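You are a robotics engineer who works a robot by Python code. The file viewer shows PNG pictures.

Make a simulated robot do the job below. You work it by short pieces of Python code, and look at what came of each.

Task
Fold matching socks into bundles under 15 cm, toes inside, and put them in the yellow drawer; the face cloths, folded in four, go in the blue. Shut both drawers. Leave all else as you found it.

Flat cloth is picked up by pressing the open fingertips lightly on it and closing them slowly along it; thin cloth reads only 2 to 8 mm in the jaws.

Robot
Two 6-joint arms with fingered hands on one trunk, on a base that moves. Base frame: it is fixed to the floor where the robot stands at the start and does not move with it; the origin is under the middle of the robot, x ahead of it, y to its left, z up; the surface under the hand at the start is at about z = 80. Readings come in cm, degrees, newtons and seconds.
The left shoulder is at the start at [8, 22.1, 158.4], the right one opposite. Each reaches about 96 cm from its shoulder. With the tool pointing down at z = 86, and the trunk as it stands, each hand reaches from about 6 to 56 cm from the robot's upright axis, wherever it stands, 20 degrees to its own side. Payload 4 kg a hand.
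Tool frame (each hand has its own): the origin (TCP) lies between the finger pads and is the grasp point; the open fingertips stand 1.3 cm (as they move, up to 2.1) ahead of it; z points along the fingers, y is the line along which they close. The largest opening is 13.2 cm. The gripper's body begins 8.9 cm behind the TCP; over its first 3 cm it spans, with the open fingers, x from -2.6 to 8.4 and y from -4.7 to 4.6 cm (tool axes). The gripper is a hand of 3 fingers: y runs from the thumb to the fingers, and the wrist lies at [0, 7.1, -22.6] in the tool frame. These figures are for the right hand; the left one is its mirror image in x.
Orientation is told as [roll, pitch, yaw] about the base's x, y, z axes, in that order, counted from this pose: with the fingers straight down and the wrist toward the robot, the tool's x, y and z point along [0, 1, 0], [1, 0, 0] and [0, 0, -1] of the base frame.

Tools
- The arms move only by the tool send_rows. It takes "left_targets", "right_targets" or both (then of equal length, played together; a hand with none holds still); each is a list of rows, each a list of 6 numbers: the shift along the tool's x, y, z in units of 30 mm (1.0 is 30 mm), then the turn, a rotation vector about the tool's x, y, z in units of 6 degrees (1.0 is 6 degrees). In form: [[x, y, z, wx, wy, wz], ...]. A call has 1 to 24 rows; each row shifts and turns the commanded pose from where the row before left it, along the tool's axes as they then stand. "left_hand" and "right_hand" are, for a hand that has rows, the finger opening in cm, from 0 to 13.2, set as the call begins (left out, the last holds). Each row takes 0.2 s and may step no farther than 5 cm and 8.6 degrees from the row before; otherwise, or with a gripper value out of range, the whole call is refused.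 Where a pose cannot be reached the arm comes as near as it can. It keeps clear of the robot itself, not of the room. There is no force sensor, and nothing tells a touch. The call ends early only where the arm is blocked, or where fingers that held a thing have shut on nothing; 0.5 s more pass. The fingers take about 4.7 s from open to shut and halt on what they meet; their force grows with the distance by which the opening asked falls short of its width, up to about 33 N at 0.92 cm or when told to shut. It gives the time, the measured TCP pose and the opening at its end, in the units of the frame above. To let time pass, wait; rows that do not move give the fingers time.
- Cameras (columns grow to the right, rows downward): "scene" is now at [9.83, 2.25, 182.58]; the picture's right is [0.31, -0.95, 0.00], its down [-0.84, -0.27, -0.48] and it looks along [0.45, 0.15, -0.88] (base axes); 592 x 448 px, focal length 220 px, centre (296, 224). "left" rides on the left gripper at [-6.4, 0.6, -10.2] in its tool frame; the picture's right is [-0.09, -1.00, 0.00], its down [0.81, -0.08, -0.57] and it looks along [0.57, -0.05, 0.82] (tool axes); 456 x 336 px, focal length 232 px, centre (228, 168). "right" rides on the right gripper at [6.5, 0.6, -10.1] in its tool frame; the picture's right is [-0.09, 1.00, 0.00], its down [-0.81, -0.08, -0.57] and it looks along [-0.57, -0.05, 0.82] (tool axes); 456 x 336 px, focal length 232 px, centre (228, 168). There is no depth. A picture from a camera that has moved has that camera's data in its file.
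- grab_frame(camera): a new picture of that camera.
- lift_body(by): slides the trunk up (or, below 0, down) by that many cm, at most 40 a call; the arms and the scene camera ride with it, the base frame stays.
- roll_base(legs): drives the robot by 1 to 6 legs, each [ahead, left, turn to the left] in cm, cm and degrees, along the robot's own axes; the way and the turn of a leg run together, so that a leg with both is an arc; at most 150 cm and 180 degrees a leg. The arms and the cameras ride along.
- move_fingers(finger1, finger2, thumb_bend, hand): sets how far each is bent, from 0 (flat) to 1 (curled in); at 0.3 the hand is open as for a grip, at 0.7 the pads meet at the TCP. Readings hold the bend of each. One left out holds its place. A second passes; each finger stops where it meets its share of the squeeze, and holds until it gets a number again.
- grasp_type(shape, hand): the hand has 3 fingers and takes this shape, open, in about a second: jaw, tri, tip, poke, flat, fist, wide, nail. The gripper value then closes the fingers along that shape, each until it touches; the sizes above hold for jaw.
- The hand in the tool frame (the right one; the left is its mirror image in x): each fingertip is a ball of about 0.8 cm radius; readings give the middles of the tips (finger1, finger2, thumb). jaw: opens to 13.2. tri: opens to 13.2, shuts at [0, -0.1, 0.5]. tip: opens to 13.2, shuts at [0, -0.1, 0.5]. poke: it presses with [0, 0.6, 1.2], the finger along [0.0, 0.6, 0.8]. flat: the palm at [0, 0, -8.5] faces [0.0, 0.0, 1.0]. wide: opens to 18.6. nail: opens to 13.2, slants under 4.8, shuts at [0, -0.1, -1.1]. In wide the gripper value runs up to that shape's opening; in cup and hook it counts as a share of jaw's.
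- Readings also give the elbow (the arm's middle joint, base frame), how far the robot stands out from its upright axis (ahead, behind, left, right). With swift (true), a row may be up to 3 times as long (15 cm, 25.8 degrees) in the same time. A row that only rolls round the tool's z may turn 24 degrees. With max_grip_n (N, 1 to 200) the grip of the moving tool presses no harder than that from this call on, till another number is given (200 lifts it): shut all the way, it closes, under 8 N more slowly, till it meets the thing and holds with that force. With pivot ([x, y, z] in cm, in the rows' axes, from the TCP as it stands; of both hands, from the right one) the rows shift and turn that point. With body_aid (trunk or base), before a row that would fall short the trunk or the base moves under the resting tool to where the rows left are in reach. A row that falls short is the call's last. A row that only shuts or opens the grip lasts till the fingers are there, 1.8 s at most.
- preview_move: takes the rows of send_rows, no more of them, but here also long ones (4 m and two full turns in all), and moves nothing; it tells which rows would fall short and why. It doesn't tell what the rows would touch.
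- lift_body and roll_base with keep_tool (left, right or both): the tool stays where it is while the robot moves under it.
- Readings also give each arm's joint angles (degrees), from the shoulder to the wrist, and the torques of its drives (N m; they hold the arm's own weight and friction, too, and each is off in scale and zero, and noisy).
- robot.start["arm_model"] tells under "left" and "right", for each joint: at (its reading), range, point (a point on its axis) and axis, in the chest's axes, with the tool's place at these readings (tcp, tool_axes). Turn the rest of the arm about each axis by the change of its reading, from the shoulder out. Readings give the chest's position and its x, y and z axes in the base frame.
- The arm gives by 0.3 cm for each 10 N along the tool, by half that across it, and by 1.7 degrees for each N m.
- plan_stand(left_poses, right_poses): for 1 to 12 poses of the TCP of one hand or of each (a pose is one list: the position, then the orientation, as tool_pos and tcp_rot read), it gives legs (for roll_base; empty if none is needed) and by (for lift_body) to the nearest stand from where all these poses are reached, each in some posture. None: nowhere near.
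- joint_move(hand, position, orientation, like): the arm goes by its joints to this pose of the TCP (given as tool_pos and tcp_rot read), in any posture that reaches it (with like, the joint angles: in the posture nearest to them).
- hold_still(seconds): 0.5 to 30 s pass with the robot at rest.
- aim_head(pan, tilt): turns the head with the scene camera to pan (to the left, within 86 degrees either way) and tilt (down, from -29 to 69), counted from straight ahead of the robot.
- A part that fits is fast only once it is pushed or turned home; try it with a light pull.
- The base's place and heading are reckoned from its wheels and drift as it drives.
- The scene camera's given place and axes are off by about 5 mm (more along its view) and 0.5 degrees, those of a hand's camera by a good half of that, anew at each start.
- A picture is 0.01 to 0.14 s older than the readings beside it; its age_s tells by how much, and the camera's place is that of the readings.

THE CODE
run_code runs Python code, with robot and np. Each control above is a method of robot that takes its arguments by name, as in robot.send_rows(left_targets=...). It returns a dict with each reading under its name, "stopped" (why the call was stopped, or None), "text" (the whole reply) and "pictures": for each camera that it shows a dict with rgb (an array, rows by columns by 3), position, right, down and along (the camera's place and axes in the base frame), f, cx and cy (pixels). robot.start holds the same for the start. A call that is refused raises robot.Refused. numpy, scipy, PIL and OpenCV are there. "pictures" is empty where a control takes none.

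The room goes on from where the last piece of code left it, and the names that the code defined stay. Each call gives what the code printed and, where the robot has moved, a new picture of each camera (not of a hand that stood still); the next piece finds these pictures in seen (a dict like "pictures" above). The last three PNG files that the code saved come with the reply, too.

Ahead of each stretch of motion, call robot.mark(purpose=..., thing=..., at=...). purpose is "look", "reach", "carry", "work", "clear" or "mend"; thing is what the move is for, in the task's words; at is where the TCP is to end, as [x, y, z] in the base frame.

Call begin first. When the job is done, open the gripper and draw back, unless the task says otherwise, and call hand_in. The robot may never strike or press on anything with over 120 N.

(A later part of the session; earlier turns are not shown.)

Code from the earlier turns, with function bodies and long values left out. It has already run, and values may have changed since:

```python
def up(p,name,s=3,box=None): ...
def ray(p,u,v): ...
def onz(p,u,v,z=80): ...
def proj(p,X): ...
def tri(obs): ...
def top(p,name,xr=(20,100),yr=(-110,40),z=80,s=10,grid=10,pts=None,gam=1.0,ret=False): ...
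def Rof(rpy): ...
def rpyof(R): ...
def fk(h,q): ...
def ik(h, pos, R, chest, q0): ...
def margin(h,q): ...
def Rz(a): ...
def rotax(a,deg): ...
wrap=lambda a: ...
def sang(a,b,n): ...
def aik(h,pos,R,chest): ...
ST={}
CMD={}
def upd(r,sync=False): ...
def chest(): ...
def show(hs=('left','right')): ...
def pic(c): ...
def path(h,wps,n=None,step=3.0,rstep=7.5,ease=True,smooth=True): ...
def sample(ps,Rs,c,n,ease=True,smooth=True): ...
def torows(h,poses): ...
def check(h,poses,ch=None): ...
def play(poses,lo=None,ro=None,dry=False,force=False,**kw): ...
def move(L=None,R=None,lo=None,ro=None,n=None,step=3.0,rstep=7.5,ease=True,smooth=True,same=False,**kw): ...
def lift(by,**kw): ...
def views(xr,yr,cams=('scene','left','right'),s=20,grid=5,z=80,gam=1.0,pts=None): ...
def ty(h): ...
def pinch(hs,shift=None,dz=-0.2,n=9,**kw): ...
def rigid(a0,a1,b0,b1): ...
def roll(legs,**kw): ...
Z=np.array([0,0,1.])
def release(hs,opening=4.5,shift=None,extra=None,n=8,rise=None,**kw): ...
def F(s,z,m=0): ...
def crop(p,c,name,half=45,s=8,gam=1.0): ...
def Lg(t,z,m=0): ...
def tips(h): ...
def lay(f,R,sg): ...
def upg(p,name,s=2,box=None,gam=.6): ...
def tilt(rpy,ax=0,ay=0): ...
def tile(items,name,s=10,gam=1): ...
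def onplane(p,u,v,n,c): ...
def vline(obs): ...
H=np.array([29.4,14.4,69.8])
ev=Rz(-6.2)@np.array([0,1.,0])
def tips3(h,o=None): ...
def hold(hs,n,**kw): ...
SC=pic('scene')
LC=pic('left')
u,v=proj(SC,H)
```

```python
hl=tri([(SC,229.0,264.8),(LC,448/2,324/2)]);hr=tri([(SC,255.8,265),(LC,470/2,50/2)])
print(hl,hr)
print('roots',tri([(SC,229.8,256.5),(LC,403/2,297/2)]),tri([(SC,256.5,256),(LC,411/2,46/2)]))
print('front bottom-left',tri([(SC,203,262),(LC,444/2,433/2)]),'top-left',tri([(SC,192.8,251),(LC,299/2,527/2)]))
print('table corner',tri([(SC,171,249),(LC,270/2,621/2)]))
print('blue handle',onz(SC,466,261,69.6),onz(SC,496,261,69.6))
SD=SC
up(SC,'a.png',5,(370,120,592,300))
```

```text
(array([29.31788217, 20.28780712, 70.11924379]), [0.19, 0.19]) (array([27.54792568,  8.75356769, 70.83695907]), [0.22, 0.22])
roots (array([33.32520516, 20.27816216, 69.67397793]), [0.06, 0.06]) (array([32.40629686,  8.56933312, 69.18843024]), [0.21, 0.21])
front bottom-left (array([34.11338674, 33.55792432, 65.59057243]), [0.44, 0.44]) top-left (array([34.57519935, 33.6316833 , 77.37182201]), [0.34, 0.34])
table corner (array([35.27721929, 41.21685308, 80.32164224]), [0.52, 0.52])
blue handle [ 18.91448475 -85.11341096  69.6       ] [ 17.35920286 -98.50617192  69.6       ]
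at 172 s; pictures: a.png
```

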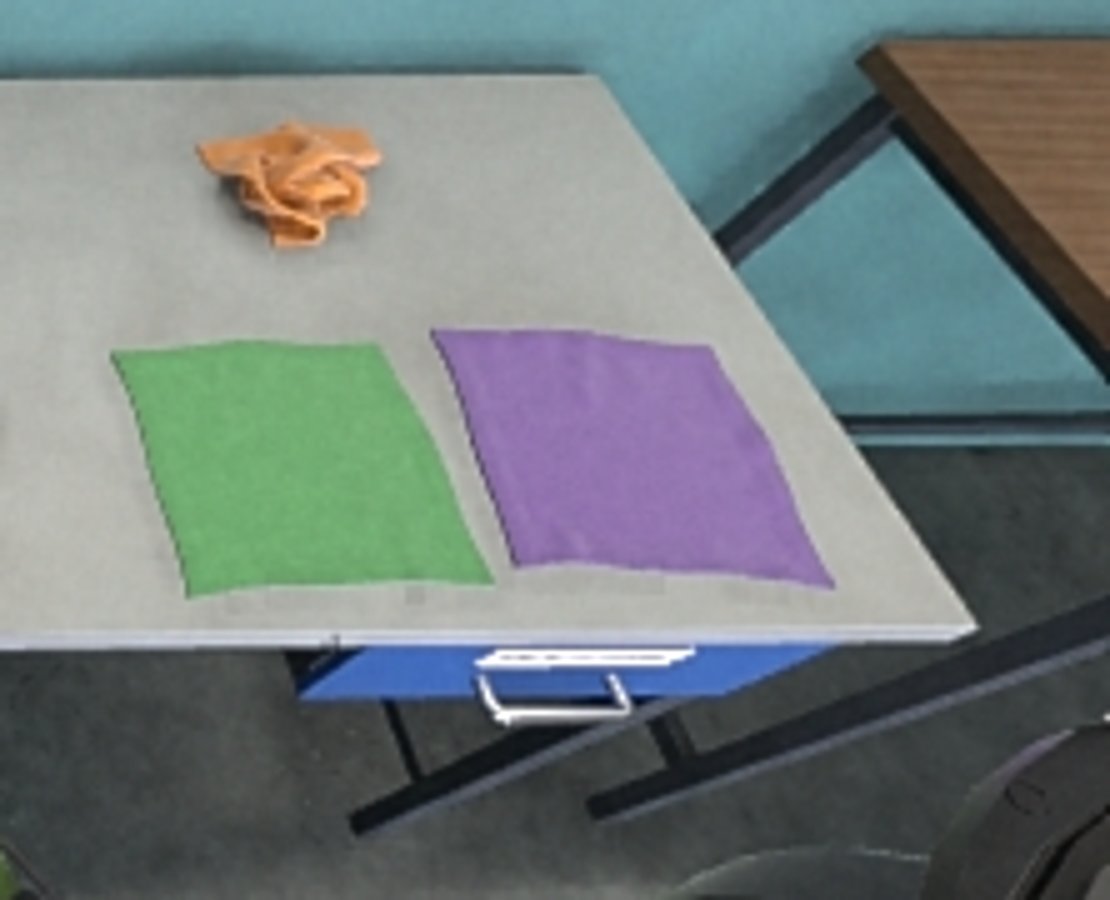

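```python
eu=Rz(-6.5)@np.array([1.,0,0]);ev=Rz(-6.5)@np.array([0,1.,0])
H=np.array([29.15,14.4,69.7]);RH=Rof([0,-43,-6.5])
g=H-ev*.7+RH[:,2]*.8-RH[:,1]*.15
robot.mark(purpose="reach", thing="yellow drawer's handle", at=g.round(1).tolist())
move(L=[(g-RH[:,2]*4,RH),(g,RH)],lo=2.7,n=7)
up(pic('left'),'a.png',2)
show(['left'])
hold(['left'],4,lo=0)
show(['left'])
```

```text
left: n=7 slack 16.9 margin 36 jump 4 elbowz 102 q6 [-79,-74] q7 [-3,-2] end [  2. -16.   0.  92.   0. -74.  -2.]
left [29.54, 13.72, 69.03] [0.1, -42.9, -6.6] cmd [29.5  13.66 69.01] open 2.67 q [2.0, -16.0, 0.0, 92.9, 0.0, -73.9, -1.9] tq [2.14, 4.39, 1.74, 6.78, -0.04, 0.4, -0.16] tips [[-1.16, 2.24, 0.58], [1.22, 2.17, 0.55], [0.02, -2.17, 0.41]]
t 174.3 base [-16.93, -4.02, -6.6] chest [-16.62, -4.07, 139.0]
  left: n=4 slack 16.9 margin 41 jump 0 elbowz 102 q6 [-74,-74] q7 [-2,-2] end [  2. -16.   0.  92.   0. -74.  -2.]
left [29.61, 13.72, 68.89] [0.0, -43.0, -6.5] cmd [29.5  13.66 69.01] open 0.97 q [1.9, -16.0, 0.0, 92.6, 0.0, -73.6, -1.8] tq [0.86, 3.0, 1.41, 7.54, 0.37, 0.13, -0.33] tips [[-1.25, 1.19, 0.44], [1.22, 1.22, 0.47], [0.04, -1.04, 0.18]]
t 176.3 base [-16.92, -4.01, -6.6] chest [-16.56, -4.04, 139.0]
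at 177 s; pictures: scene, left, a.png
```

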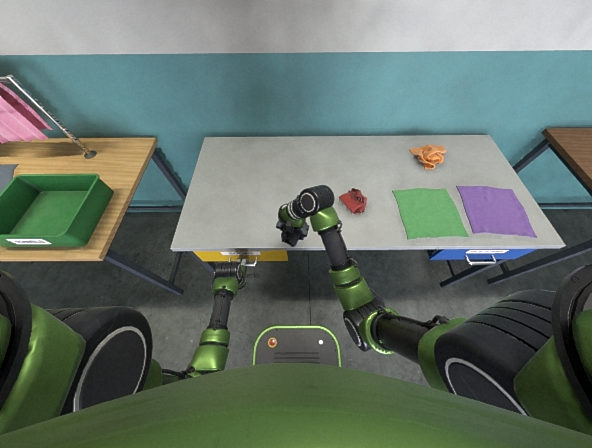

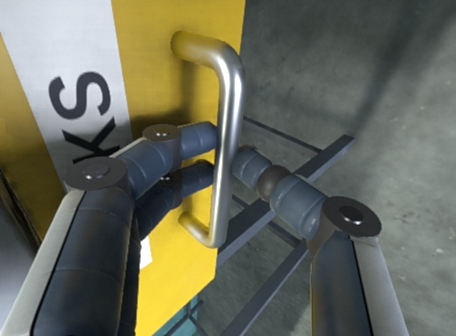

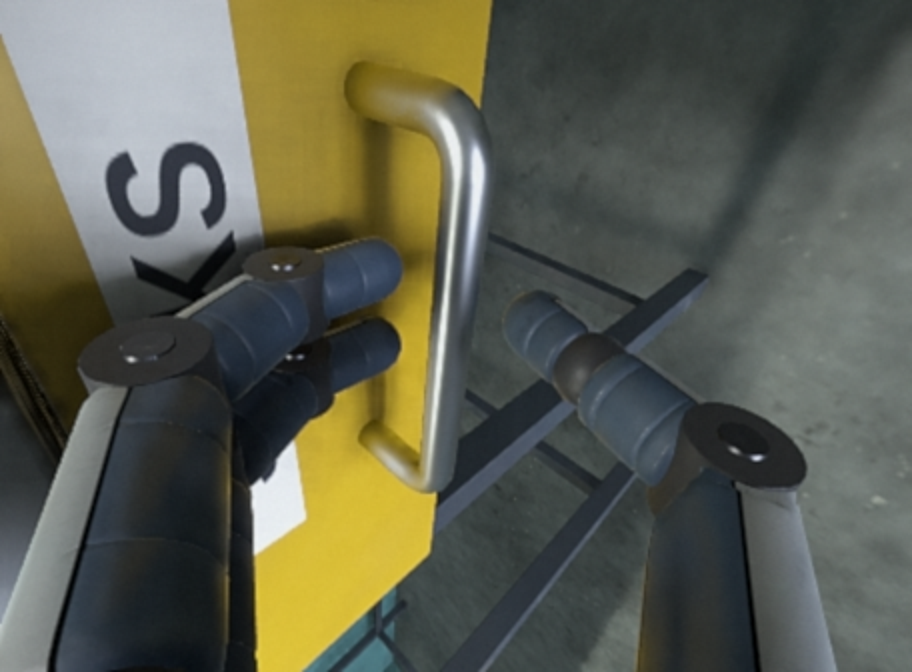

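```python
gY=CMD['left'][0].copy()
robot.mark(purpose="work", thing="yellow drawer", at=(gY-eu*21).round(1).tolist())
move(L=[(gY-eu*21,None)],step=1.4)
show(['left'])
SC=pic('scene');tile([(SC,(170,230,320,330))],'b.png',s=8)
```

```text
left: n=17 slack 17.3 margin 21 jump 2 elbowz 102 q6 [-73,-59] q7 [-11,-2] end [ 10. -45.   0. 107.   1. -59. -11.]
STOPPED: stopped in row 5 (left hand): the held thing left the tool; the commanded pose is now the measured one
left [23.87, 14.31, 69.01] [0.1, -42.9, -6.6] cmd [23.87 14.31 69.01] open 0.0 q [2.4, -24.1, 0.0, 98.5, 0.1, -71.4, -2.3] tq [1.1, 0.05, 1.48, 6.86, -0.06, 0.41, -0.03] tips [[-1.21, 0.4, 0.53], [1.18, 0.41, 0.57], [0.01, 0.58, -0.27]]
t 178.0 base [-16.93, -4.02, -6.6] chest [-16.7, -4.09, 139.0]
at 179 s; pictures: scene, left, b.png
```

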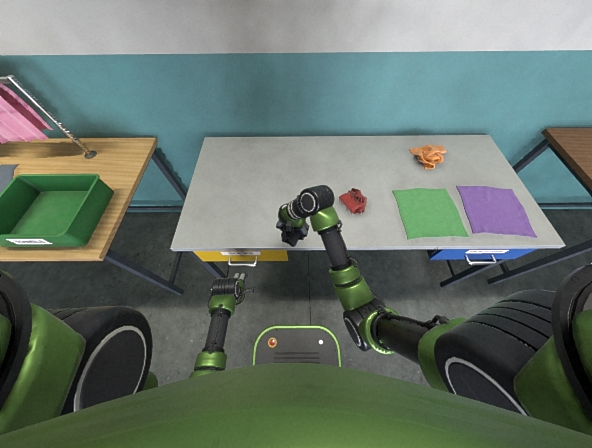

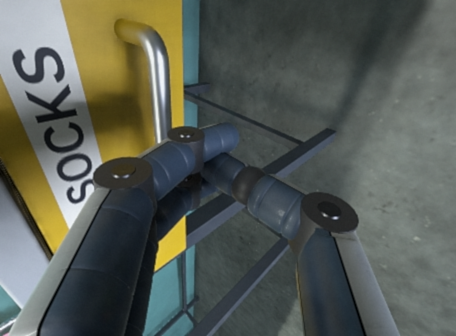

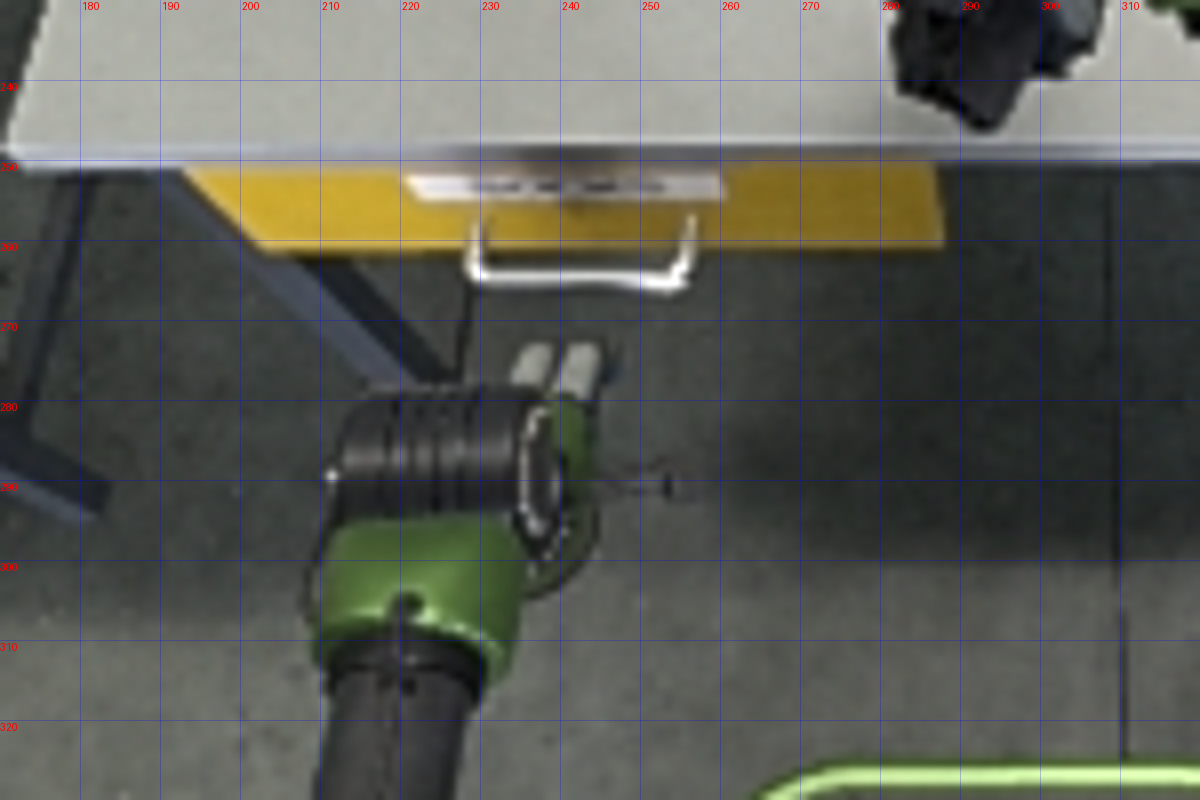

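```python
LC=pic('left')
print(proj(LC,[H-ev*5.3,H-ev*2]))
for pit,dp in((-82,-5),(-82,0),(-82,6),(-65,13),(-48,21)):
    R=Rof([0,pit,-6.5]);p=H-ev*1.2+R[:,2]*1.0-eu*max(dp,0)+R[:,2]*min(dp,0)
    s=aik('left',p,R,chest())[0];print(pit,dp,s[0].round(0),round(s[2],1),s[3].round(0))
up(LC,'a.png',2)
```

```text
[[151.97911516  39.34360872]
 [157.46771795 103.56173019]]
-82 -5 [  3. -28.   0.  81.   9. -11. -11.] 12.5 [-21.  18. 104.]
-82 0 [  2. -21.   0.  76.   6. -12.  -7.] 10.8 [-17.  18. 103.]
-82 6 [  3. -29.   0.  79.  12.  -9. -14.] 12.0 [-21.  18. 104.]
-65 13 [  4. -38.   0.  95.   3. -32.  -7.] 17.9 [-27.  18. 107.]
-48 21 [  8. -45.   0. 105.   1. -52.  -8.] 22.3 [-31.  16. 110.]
at 179 s; pictures: a.png
```

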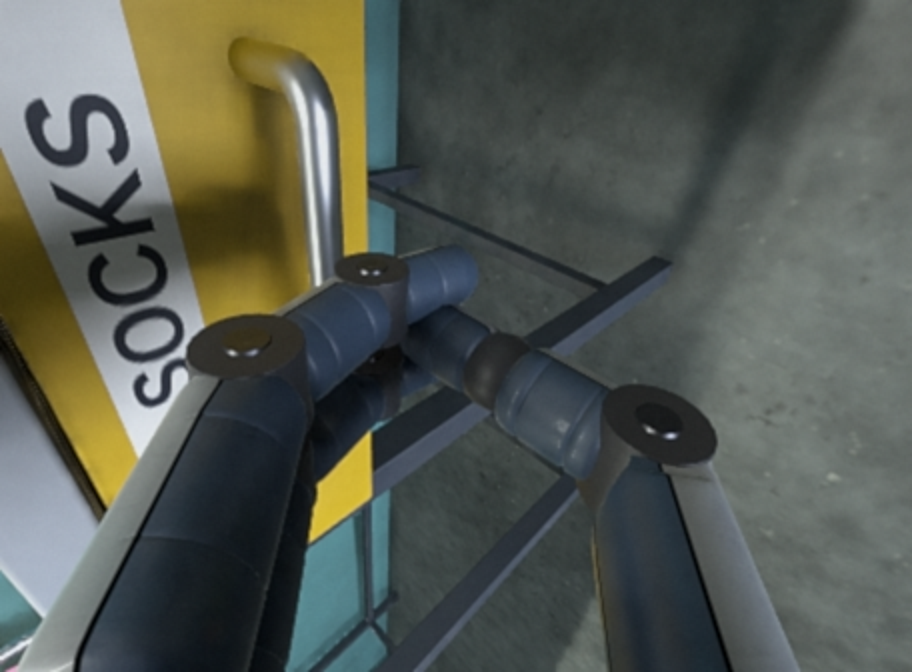

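```python
LC3=LC
H=np.array([29.45,14.4,69.45]);RH=Rof([0,-81,-6.5])
g=H-ev*1.2+RH[:,2]*1.0
robot.mark(purpose="mend", thing="yellow drawer's handle", at=g.round(1).tolist())
move(L=[(g-RH[:,2]*3.8,RH)],lo=3.2,n=7)
show(['left'])
LC4=pic('left');print(proj(LC4,[H+ev*3,H,H-ev*3]));tile([(LC4,(170,20,290,240))],'a.png',s=5)
```

```text
left: n=7 slack 12.2 margin 38 jump 10 elbowz 103 q6 [-66,-13] q7 [-9,-3] end [  2. -26.   0.  80.   7. -13.  -9.]
left [26.6, 13.5, 69.88] [-1.3, -81.0, -5.2] cmd [26.57 13.52 69.89] open 3.2 q [1.9, -26.6, 0.0, 80.2, 6.2, -12.6, -7.3] tq [1.22, -1.03, 1.43, 5.86, 0.1, 0.91, -0.12] tips [[-1.15, 2.37, 0.48], [1.2, 2.35, 0.51], [0.03, -2.61, 0.35]]
t 180.8 base [-16.93, -4.02, -6.6] chest [-16.67, -4.07, 139.0]
[[223.30602811 185.70650493]
 [227.19613172 149.72317709]
 [232.09621468 104.39757426]]
at 181 s; pictures: scene, left, a.png
```

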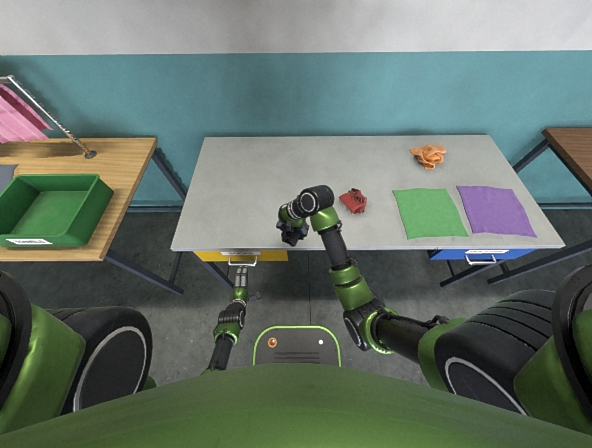

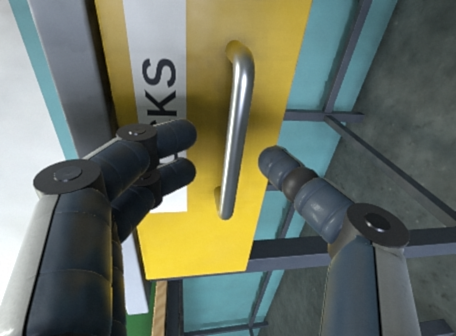

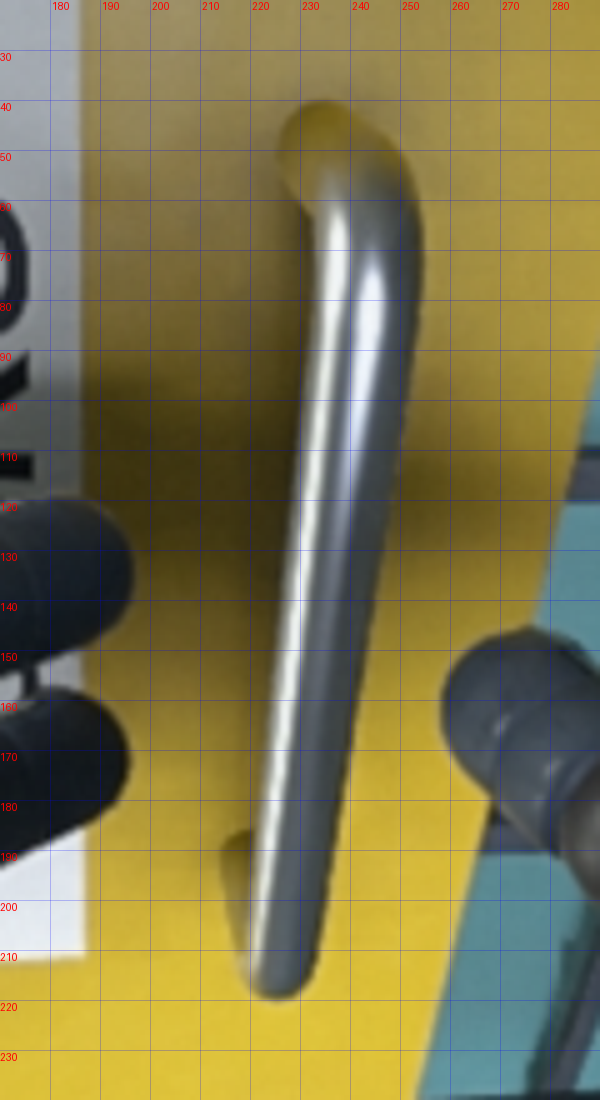

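```python
H=np.array([29.85,14.35,69.05])
g=H-ev*1.2+RH[:,2]*1.15
move(L=[(g,RH)],n=5)
hold(['left'],5,lo=0)
show(['left']);up(pic('left'),'a.png',2)
robot.mark(purpose="work", thing="yellow drawer", at=(g-eu*21).round(1).tolist())
move(L=[(g-eu*5,RH)],n=9,ease=False)
show(['left'])
```

```text
left: n=5 slack 10.2 margin 41 jump 2 elbowz 102 q6 [-13,-13] q7 [-8,-6] end [  2. -20.   0.  74.   5. -13.  -6.]
  left: n=5 slack 10.2 margin 46 jump 0 elbowz 102 q6 [-13,-13] q7 [-6,-6] end [  2. -20.   0.  74.   5. -13.  -6.]
left [31.11, 13.02, 68.57] [-1.5, -80.9, -5.1] cmd [30.84 13.03 68.87] open 0.0 q [1.5, -19.8, 0.0, 73.7, 4.9, -12.9, -5.8] tq [1.91, 1.57, 1.52, 9.03, 0.11, 2.6, -0.17] tips [[-1.13, 0.02, 0.15], [1.27, 0.06, 0.18], [0.0, -0.38, 0.19]]
t 184.7 base [-16.91, -4.02, -6.6] chest [-16.44, -4.04, 138.99]
  left: n=9 slack 10.4 margin 40 jump 1 elbowz 103 q6 [-13,-10] q7 [-9,-6] end [  2. -26.   0.  77.   8. -10.  -9.]
left [26.54, 13.56, 68.59] [-1.5, -81.2, -5.1] cmd [25.87 13.6  68.87] open 0.0 q [2.1, -25.5, 0.0, 76.7, 8.6, -9.9, -9.9] tq [3.05, -9.02, 1.57, 7.13, 0.17, 2.3, -0.01] tips [[-1.13, 0.02, 0.15], [1.27, 0.06, 0.18], [-0.05, -0.4, 0.22]]
t 187.5 base [-16.92, -4.02, -6.6] chest [-16.34, -4.08, 139.0]
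at 188 s; pictures: scene, left, a.png
```

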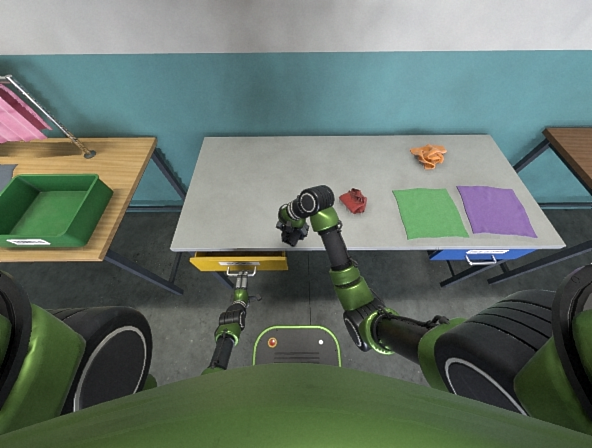

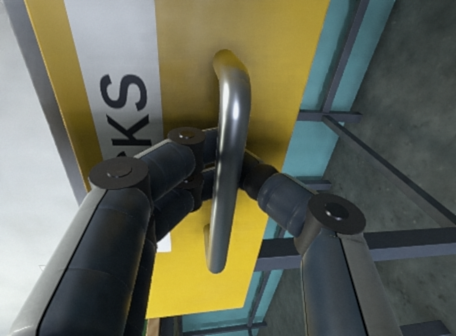

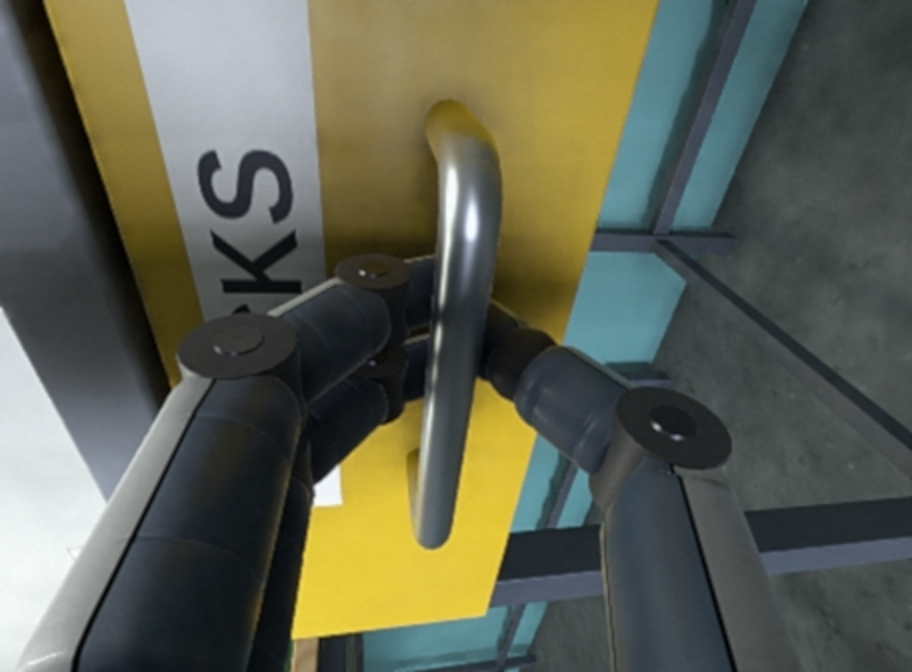

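```python
Hb=H-ev*1.2
def hp(d,pit,H0=None):
    R=Rof([0,pit,-6.5]);return ((Hb if H0 is None else H0)-eu*d+R[:,2]*1.25-Z*.1,R)
move(L=[hp(9,-74),hp(15,-62),hp(21.5,-50)],step=1.2)
show(['left'])
SC=pic('scene');tile([(SC,(150,230,320,340))],'b.png',s=7)
```

```text
left: n=15 slack 11.9 margin 21 jump 3 elbowz 104 q6 [-47,-12] q7 [-10,-6] end [  9. -45.   0. 102.   2. -47. -10.]
left [10.13, 15.47, 67.87] [-0.1, -50.3, -6.2] cmd [ 9.3  15.48 68.15] open 0.0 q [6.1, -44.0, 0.0, 101.4, 1.5, -47.1, -6.7] tq [2.73, -19.14, 1.28, 4.7, -0.31, -0.88, 0.11] tips [[-1.18, 0.14, 0.24], [1.21, 0.14, 0.14], [0.02, -0.19, 0.16]]
t 191.3 base [-16.92, -4.02, -6.6] chest [-16.46, -4.07, 139.0]
at 191 s; pictures: scene, left, b.png
```

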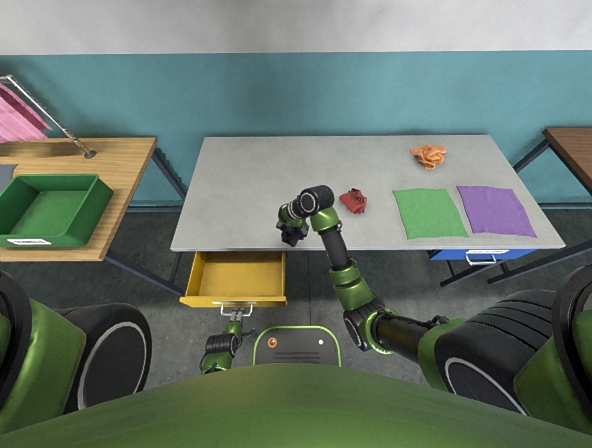

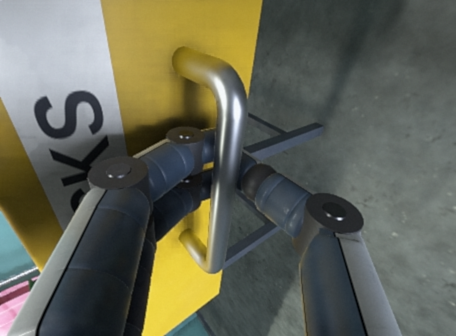

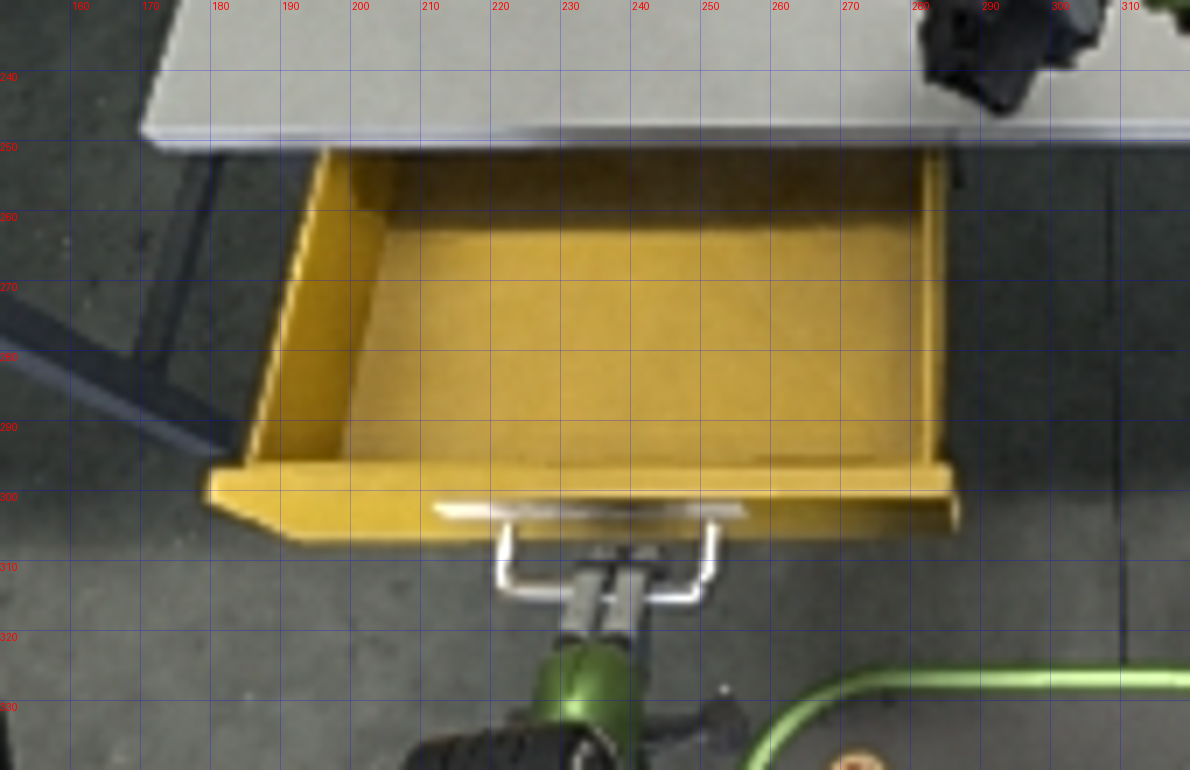

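```python
uv=lambda X:np.array([X@eu,X@ev,X[2]]).round(1)
for nm,px in(('front top L',(179.7,298.5)),('front top outer',(230,301)),('front top inner',(230,296.3)),('front top R',(286,298.5))): print(nm,uv(onz(SC,*px,77)))
for zt in(75,76,77):
    a=onz(SC,190.3,280,zt);b=onz(SC,281.8,280,zt)
    print(zt,uv(a),uv(b),'floor',uv(onplane(SC,200.7,280,ev,a@ev)))
print('table edge',uv(onz(SC,230,248,80)),'bar',uv(np.array(ST['left_tool_pos'])))
print('shadow edge',uv(onz(SC,240,263,66.5)))
```

```text
front top L [11.1 38.1 77. ]
front top outer [10.1 18.9 77. ]
front top inner [11.8 19.2 77. ]
front top R [11.  -2.2 77. ]
75 [18.7 36.7 75. ] [18.6 -0.3 75. ] floor [21.4 36.7 65.3]
76 [18.4 36.3 76. ] [18.3 -0.3 76. ] floor [21.1 36.3 66.4]
77 [18.1 35.8 77. ] [18.  -0.4 77. ] floor [20.7 35.8 67.6]
table edge [30.5 21.1 80. ] bar [ 8.3 16.5 67.9]
shadow edge [28.9 19.8 66.5]
at 191 s; pictures: none, as the robot has not moved
```

```python
def W(u,v,z): return eu*u+ev*v+Z*z
robot.mark(purpose="carry", thing="black sock bundle", at=W(20.3,22.5,68.2).round(1).tolist())
pL=CMD['left'][0]+eu*.7-Z*.2
move(R=[(W(22.5,10,91),[0,0,-106]),(W(20.3,21,84),[0,0,-103]),(W(20.3,22.5,77),[0,0,-102]),(W(20.3,22.5,69.8),[0,0,-102])],L=[(pL,None)],step=2.6)
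show()
RC=pic('right');upg(RC,'a.png',2)
```

```text
left: n=19 slack 20.8 margin 21 jump 0 elbowz 109 q6 [-48,-47] q7 [-10,-8] end [  7. -44.   0. 101.   2. -48.  -8.]
  right: n=19 slack 2.4 margin 21 jump 7 elbowz 102 q6 [-91,-37] q7 [134,151] end [-57.  28.   0.  42.  30. -37. 134.]
left [10.16, 15.49, 67.72] [-0.2, -50.0, -6.2] cmd [10.   15.4  67.95] open 0.0 q [5.5, -43.6, 0.0, 101.1, 1.3, -47.6, -6.0] tq [2.34, -8.71, 1.36, 7.04, -0.13, 0.6, -0.01] tips [[-1.18, 0.14, 0.24], [1.21, 0.14, 0.14], [-0.03, -0.02, 0.09]]
right [22.74, 20.11, 69.72] [-0.1, 0.0, -102.3] cmd [22.72 20.06 69.8 ] open 2.23 q [-57.5, 27.6, 0.0, 42.5, 29.0, -36.8, 135.0] tq [0.21, 18.86, 0.2, 7.53, 0.19, 0.48, -0.22] tips [[1.2, 2.07, 0.44], [-1.22, 2.02, 0.51], [0.02, -2.0, 0.33]]
t 195.6 base [-16.93, -4.02, -6.6] chest [-16.66, -3.96, 139.0]
at 196 s; pictures: scene, right, a.png
```

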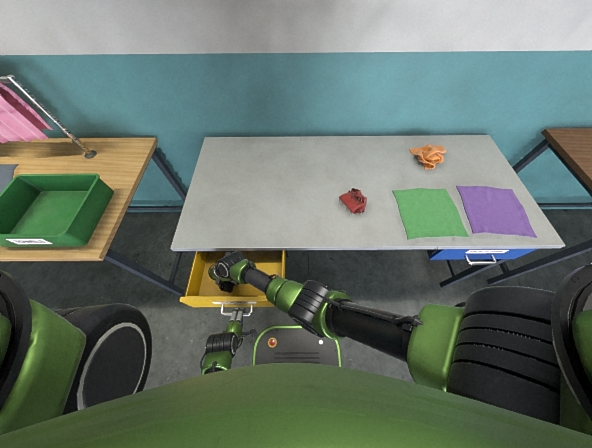

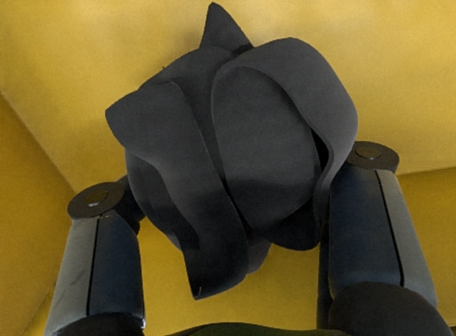

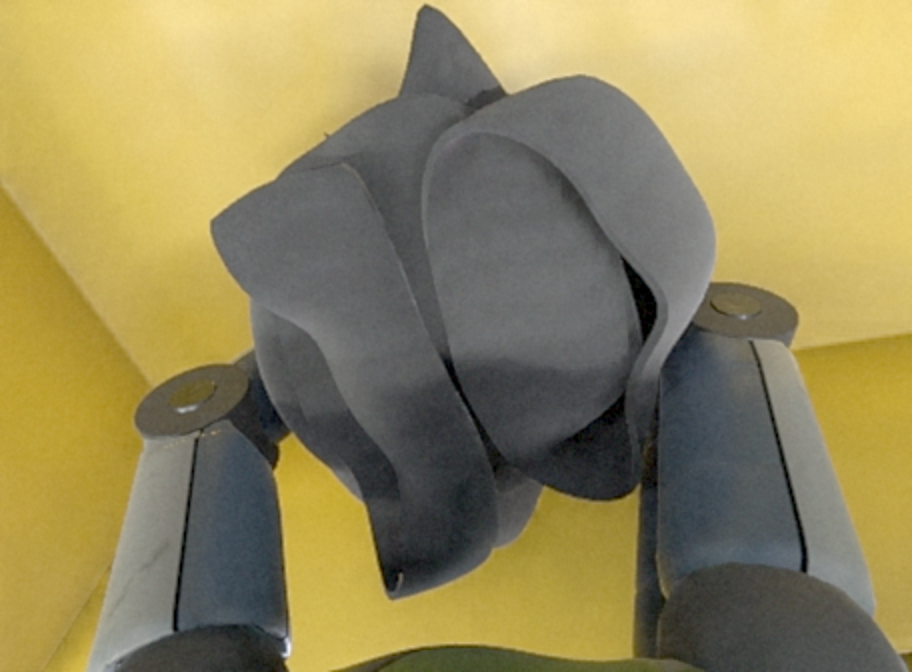

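```python
for z in(65.5,66,66.5,67): print(z,uv(onz(RC,1,93,z)),uv(onz(RC,74,191,z)),uv(onz(RC,400,174,z)),uv(onz(RC,455,167.5,z)))
for z in(65.5,66,66.5,67): print(z,uv(onz(SC,200.7,280,z)))
```

```text
65.5 [25.1 35.8 65.5] [17.  35.9 65.5] [13.7 10.3 65.5] [13.6  6.4 65.5]
66 [25.1 35.3 66. ] [17.3 35.4 66. ] [14.2 10.7 66. ] [14.   6.9 66. ]
66.5 [25.2 34.8 66.5] [17.7 34.9 66.5] [14.6 11.1 66.5] [14.5  7.4 66.5]
67 [25.2 34.3 67. ] [18.  34.4 67. ] [15.1 11.4 67. ] [14.9  7.9 67. ]
65.5 [21.3 36.7 65.5]
66 [21.2 36.5 66. ]
66.5 [21.  36.2 66.5]
67 [20.9 36.  67. ]
at 196 s; pictures: none, as the robot has not moved
```

```python
uf=H@eu+3.5
print(uf,[uv(onplane(LC4,*px,eu,uf)) for px in((246,271),(300,47),(146,279),(121,140))])
move(R=[(W(20.6,22.5,67.2),None)],n=4)
show(['right'])
RC=pic('right');upg(RC,'a.png',2)
```

```text
31.533653774376674 [array([31.5, 38.9, 64.3]), array([31.5, 11.9, 64.4]), array([31.5, 38.5, 77. ]), array([31.5, 19.1, 76.9])]
  right: n=4 slack 0.5 margin 23 jump 6 elbowz 108 q6 [-35,-29] q7 [123,132] end [-57.  35.   0.  25.  39. -29. 123.]
right [22.99, 20.07, 67.17] [-0.2, -0.1, -101.9] cmd [23.01 20.02 67.2 ] open 2.23 q [-57.1, 33.4, 0.0, 27.5, 37.4, -29.6, 124.6] tq [0.49, 19.69, 0.28, 7.42, 0.02, 0.25, -0.12] tips [[1.2, 2.07, 0.44], [-1.22, 2.02, 0.51], [0.02, -2.0, 0.33]]
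t 197.5 base [-16.93, -4.02, -6.6] chest [-16.65, -3.95, 139.0]
at 198 s; pictures: scene, right, a.png
```

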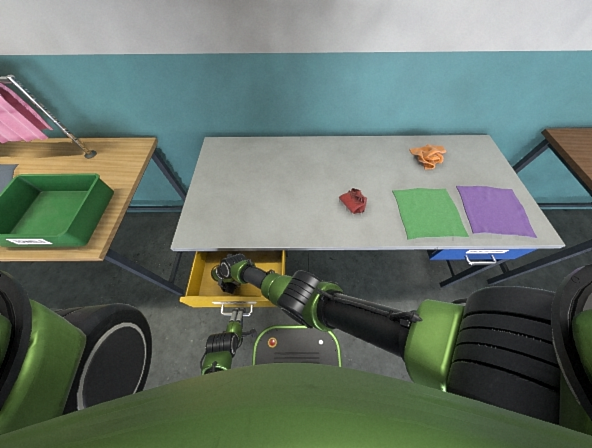

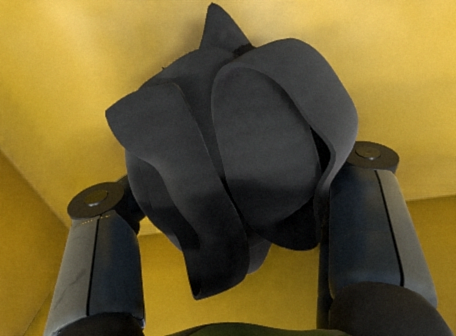

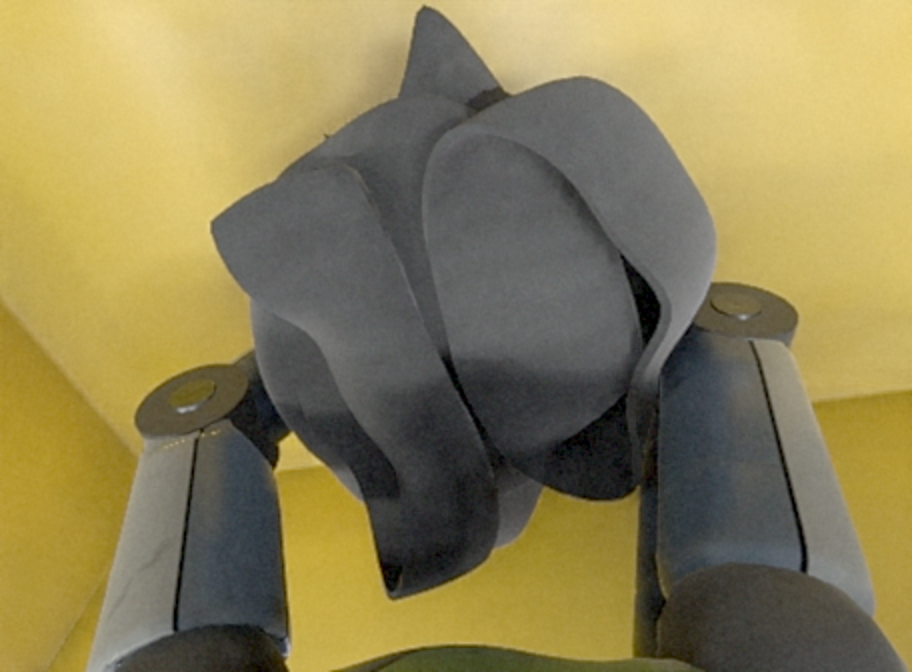

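```python
for z in(64.5,65,65.5,66): print(z,uv(onz(RC,1,150,z)),uv(onz(RC,68,225,z)),uv(onz(RC,410,200.5,z)),uv(onz(RC,455,195.5,z)))
```

```text
64.5 [22.2 37.  64.5] [15.  36.9 64.5] [12.7 10.1 64.5] [12.6  7.  64.5]
65 [22.4 36.4 65. ] [15.4 36.2 65. ] [13.2 10.5 65. ] [13.2  7.5 65. ]
65.5 [22.6 35.7 65.5] [15.9 35.6 65.5] [13.8 11.  65.5] [13.7  8.1 65.5]
66 [22.8 35.1 66. ] [16.4 35.  66. ] [14.4 11.4 66. ] [14.3  8.7 66. ]
at 198 s; pictures: none, as the robot has not moved
```

```python
robot.mark(purpose="clear", thing="black sock bundle", at=W(20.6,21,80).round(1).tolist())
p,R=CMD['right']
ps=[(p-Z*.2*min(1,i/2),R) for i in range(1,15)]+[(p+Z*dz+W(0,dv,0),R) for dz,dv in((.6,0),(2.2,0),(4.5,0),(7,0),(9.5,-.3),(11.8,-1),(13,-1.6))]
play({'right':ps},ro=11.0)
show(['right'])
V=views((10,37),(3,35),s=28,z=66.8,gam=.55,cams=('right',))
upg(pic('right'),'a.png',2)
```

```text
right: n=21 slack 0.3 margin 21 jump 9 elbowz 105 q6 [-58,-28] q7 [121,146] end [-56.  20.   0.  73.  21. -58. 146.]
right [22.87, 18.44, 80.16] [-0.2, -0.1, -101.8] cmd [22.83 18.43 80.2 ] open 10.97 q [-56.1, 19.6, 0.0, 73.2, 21.4, -58.3, 145.7] tq [0.41, 17.33, 0.25, 8.58, 0.04, 0.35, -0.11] tips [[1.19, 6.34, 0.52], [-1.24, 6.24, 0.57], [-0.1, -6.39, 0.44]]
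t 204.1 base [-16.93, -4.01, -6.6] chest [-16.69, -3.94, 139.0]
at 204 s; pictures: scene, right, v_right.png, a.png
```

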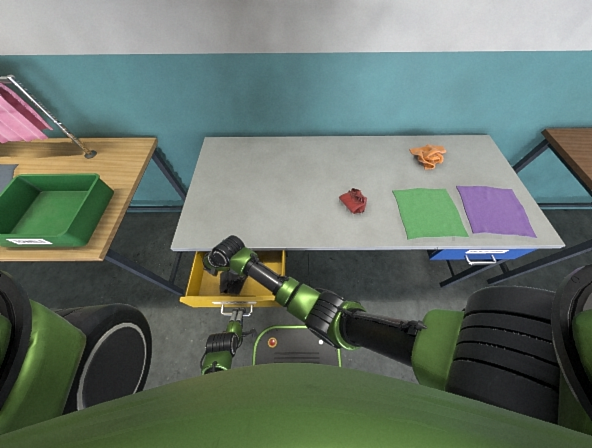

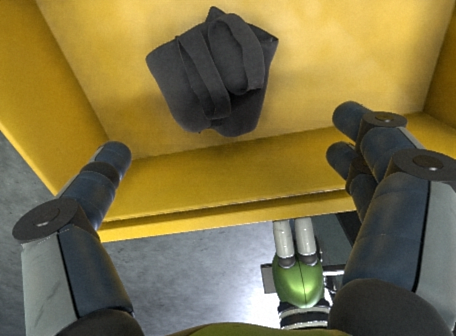

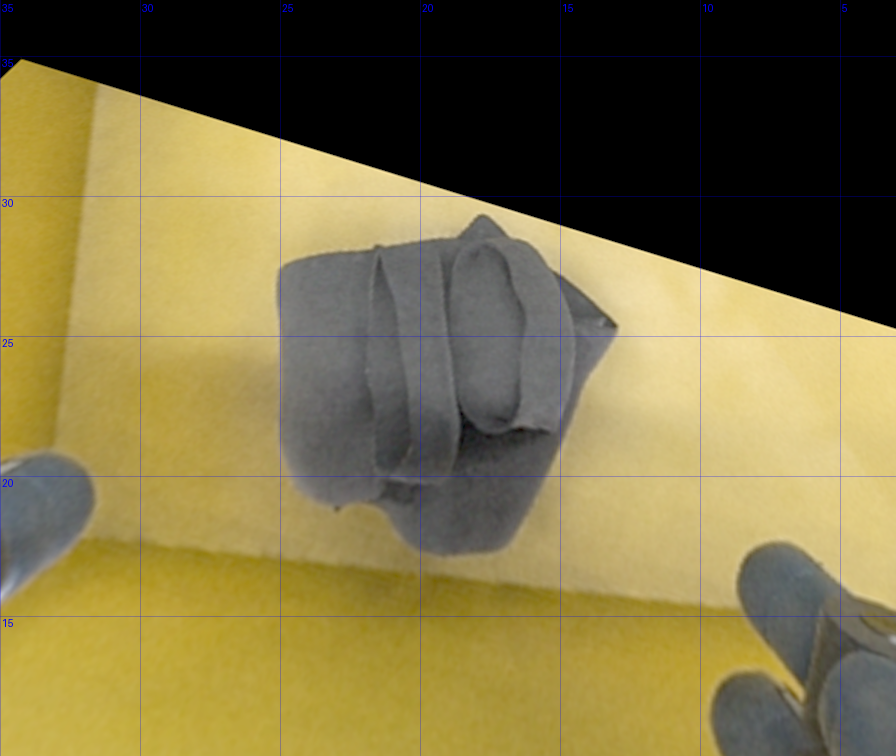

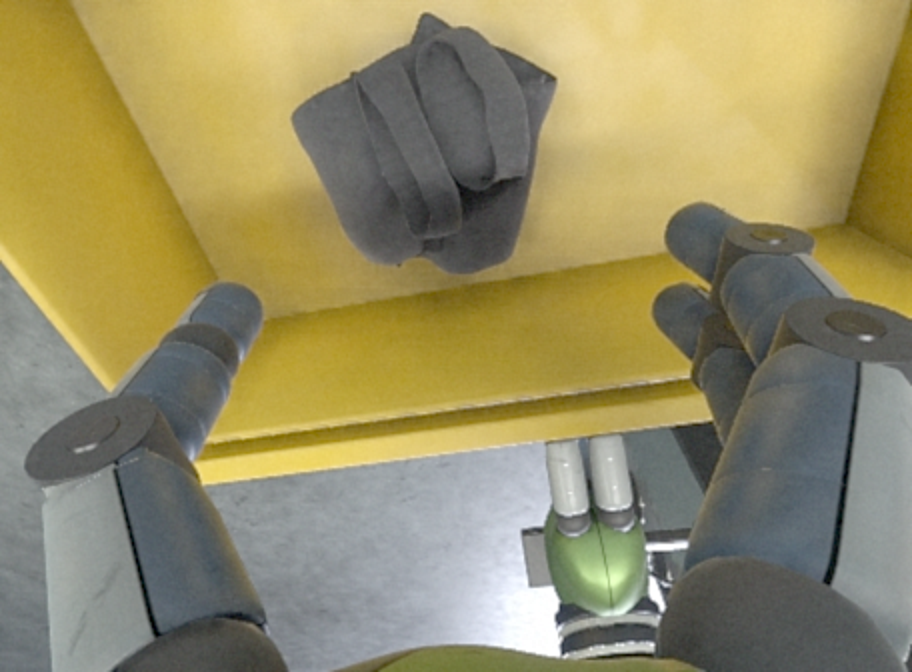

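```python
cr=onz(SC,353.5,200,82);print(cr)
robot.mark(purpose="reach", thing="red sock bundle", at=[49,-38.5,81.45])
move(R=[((25,10,88),[0,0,-101]),((37,-16,94),[0,0,-99]),((46.5,-35,93.5),[0,0,-96]),((48.3,-38.3,90.5),[0,0,-95])],ro=13.2,step=3.8)
show(['right'])
V=views((36,60),(-51,-25),s=30,z=81.3,gam=.8,cams=('right',),pts=tips3('right'))
up(pic('right'),'a.png',2)
```

```text
[ 49.25682635 -38.11667585  82.        ]
  right: n=19 slack 4.7 margin 8 jump 8 elbowz 103 q6 [-107,-62] q7 [84,145] end [  11.   42.    0.   54.   40. -102.   84.]
right [48.34, -38.38, 90.55] [0.0, 0.2, -95.1] cmd [ 48.3 -38.3  90.5] open 13.15 q [10.9, 40.7, 0.0, 55.9, 40.4, -102.9, 84.7] tq [0.39, 22.23, 0.25, 8.25, 0.24, 0.04, -0.2] tips [[1.23, 7.3, 0.51], [-1.26, 7.38, 0.48], [-0.04, -7.52, 0.34]]
t 208.5 base [-16.93, -4.01, -6.6] chest [-16.57, -4.11, 139.0]
at 209 s; pictures: scene, right, v_right.png, a.png
```

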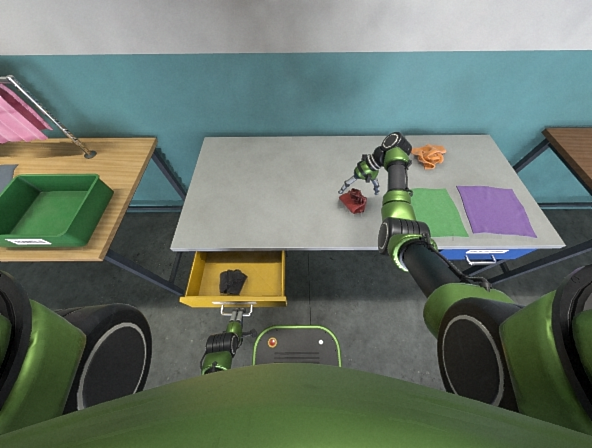

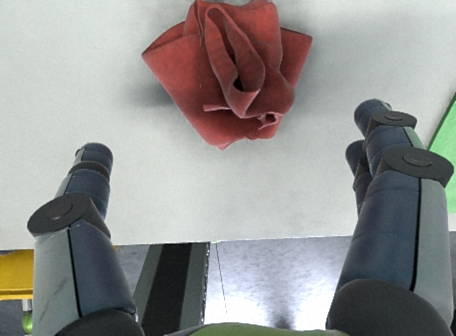

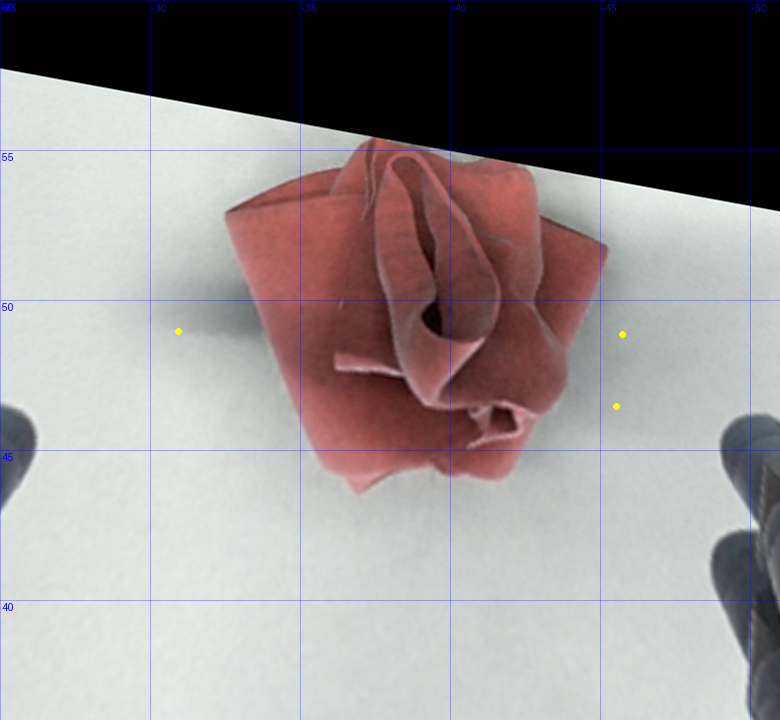

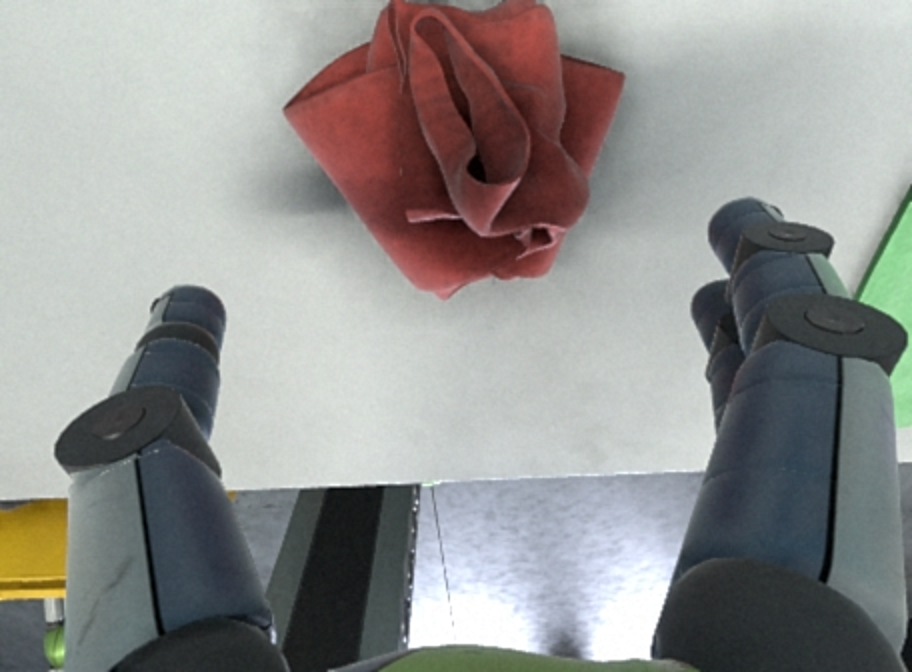

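```python
move(R=[((49.6,-39.0,86),[0,0,-98]),((49.6,-39.0,81.45),[0,0,-99])],n=7)
hold(['right'],14,ro=4.5)
show(['right'])
up(pic('right'),'a.png',2)
```

```text
right: n=7 slack 0.0 margin 14 jump 8 elbowz 114 q6 [-100,-80] q7 [70,83] end [ 11.  53.   0.  16.  40. -80.  70.]
Traceback (most recent call last):
  File "code68", line 2, in <module>
    move(R=[((49.6,-39.0,86),[0,0,-98]),((49.6,-39.0,81.45),[0,0,-99])],n=7)
    ~~~~^^^^^^^^^^^^^^^^^^^^^^^^^^^^^^^^^^^^^^^^^^^^^^^^^^^^^^^^^^^^^^^^^^^^
  File "code8", line 55, in move
    return play({h:sample(*w,n,ease,smooth) for h,w in W.items()},lo,ro,**kw)
  File "code8", line 37, in play
    if not ok and not force: raise Exception('not feasible')
                             ^^^^^^^^^^^^^^^^^^^^^^^^^^^^^^^
Exception: not feasible
at 209 s; pictures: none, as the robot has not moved
```

```python
Rg=tilt([0,0,-99],0,4.5)
move(R=[((49.4,-39.0,86),Rg),((49.7,-39.0,81.5),Rg)],n=7)
hold(['right'],14,ro=4.5)
show(['right'])
up(pic('right'),'a.png',2)
```

```text
right: n=7 slack 1.5 margin 15 jump 5 elbowz 113 q6 [-100,-84] q7 [73,84] end [ 11.  43.   0.  35.  40. -84.  73.]
  right: n=14 slack 1.5 margin 31 jump 0 elbowz 114 q6 [-84,-84] q7 [73,73] end [ 11.  43.   0.  35.  40. -84.  73.]
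right [49.74, -39.05, 81.54] [4.3, -0.1, -99.1] cmd [ 49.7 -39.   81.5] open 2.17 q [11.3, 42.5, 0.0, 37.3, 40.3, -84.5, 73.8] tq [0.33, 21.88, 0.31, 7.44, 0.39, -0.09, -0.16] tips [[1.15, 2.0, 0.62], [-1.18, 1.84, 0.48], [0.02, -1.95, 0.43]]
t 214.8 base [-16.93, -4.02, -6.6] chest [-16.59, -4.11, 139.0]
at 215 s; pictures: scene, right, a.png
```

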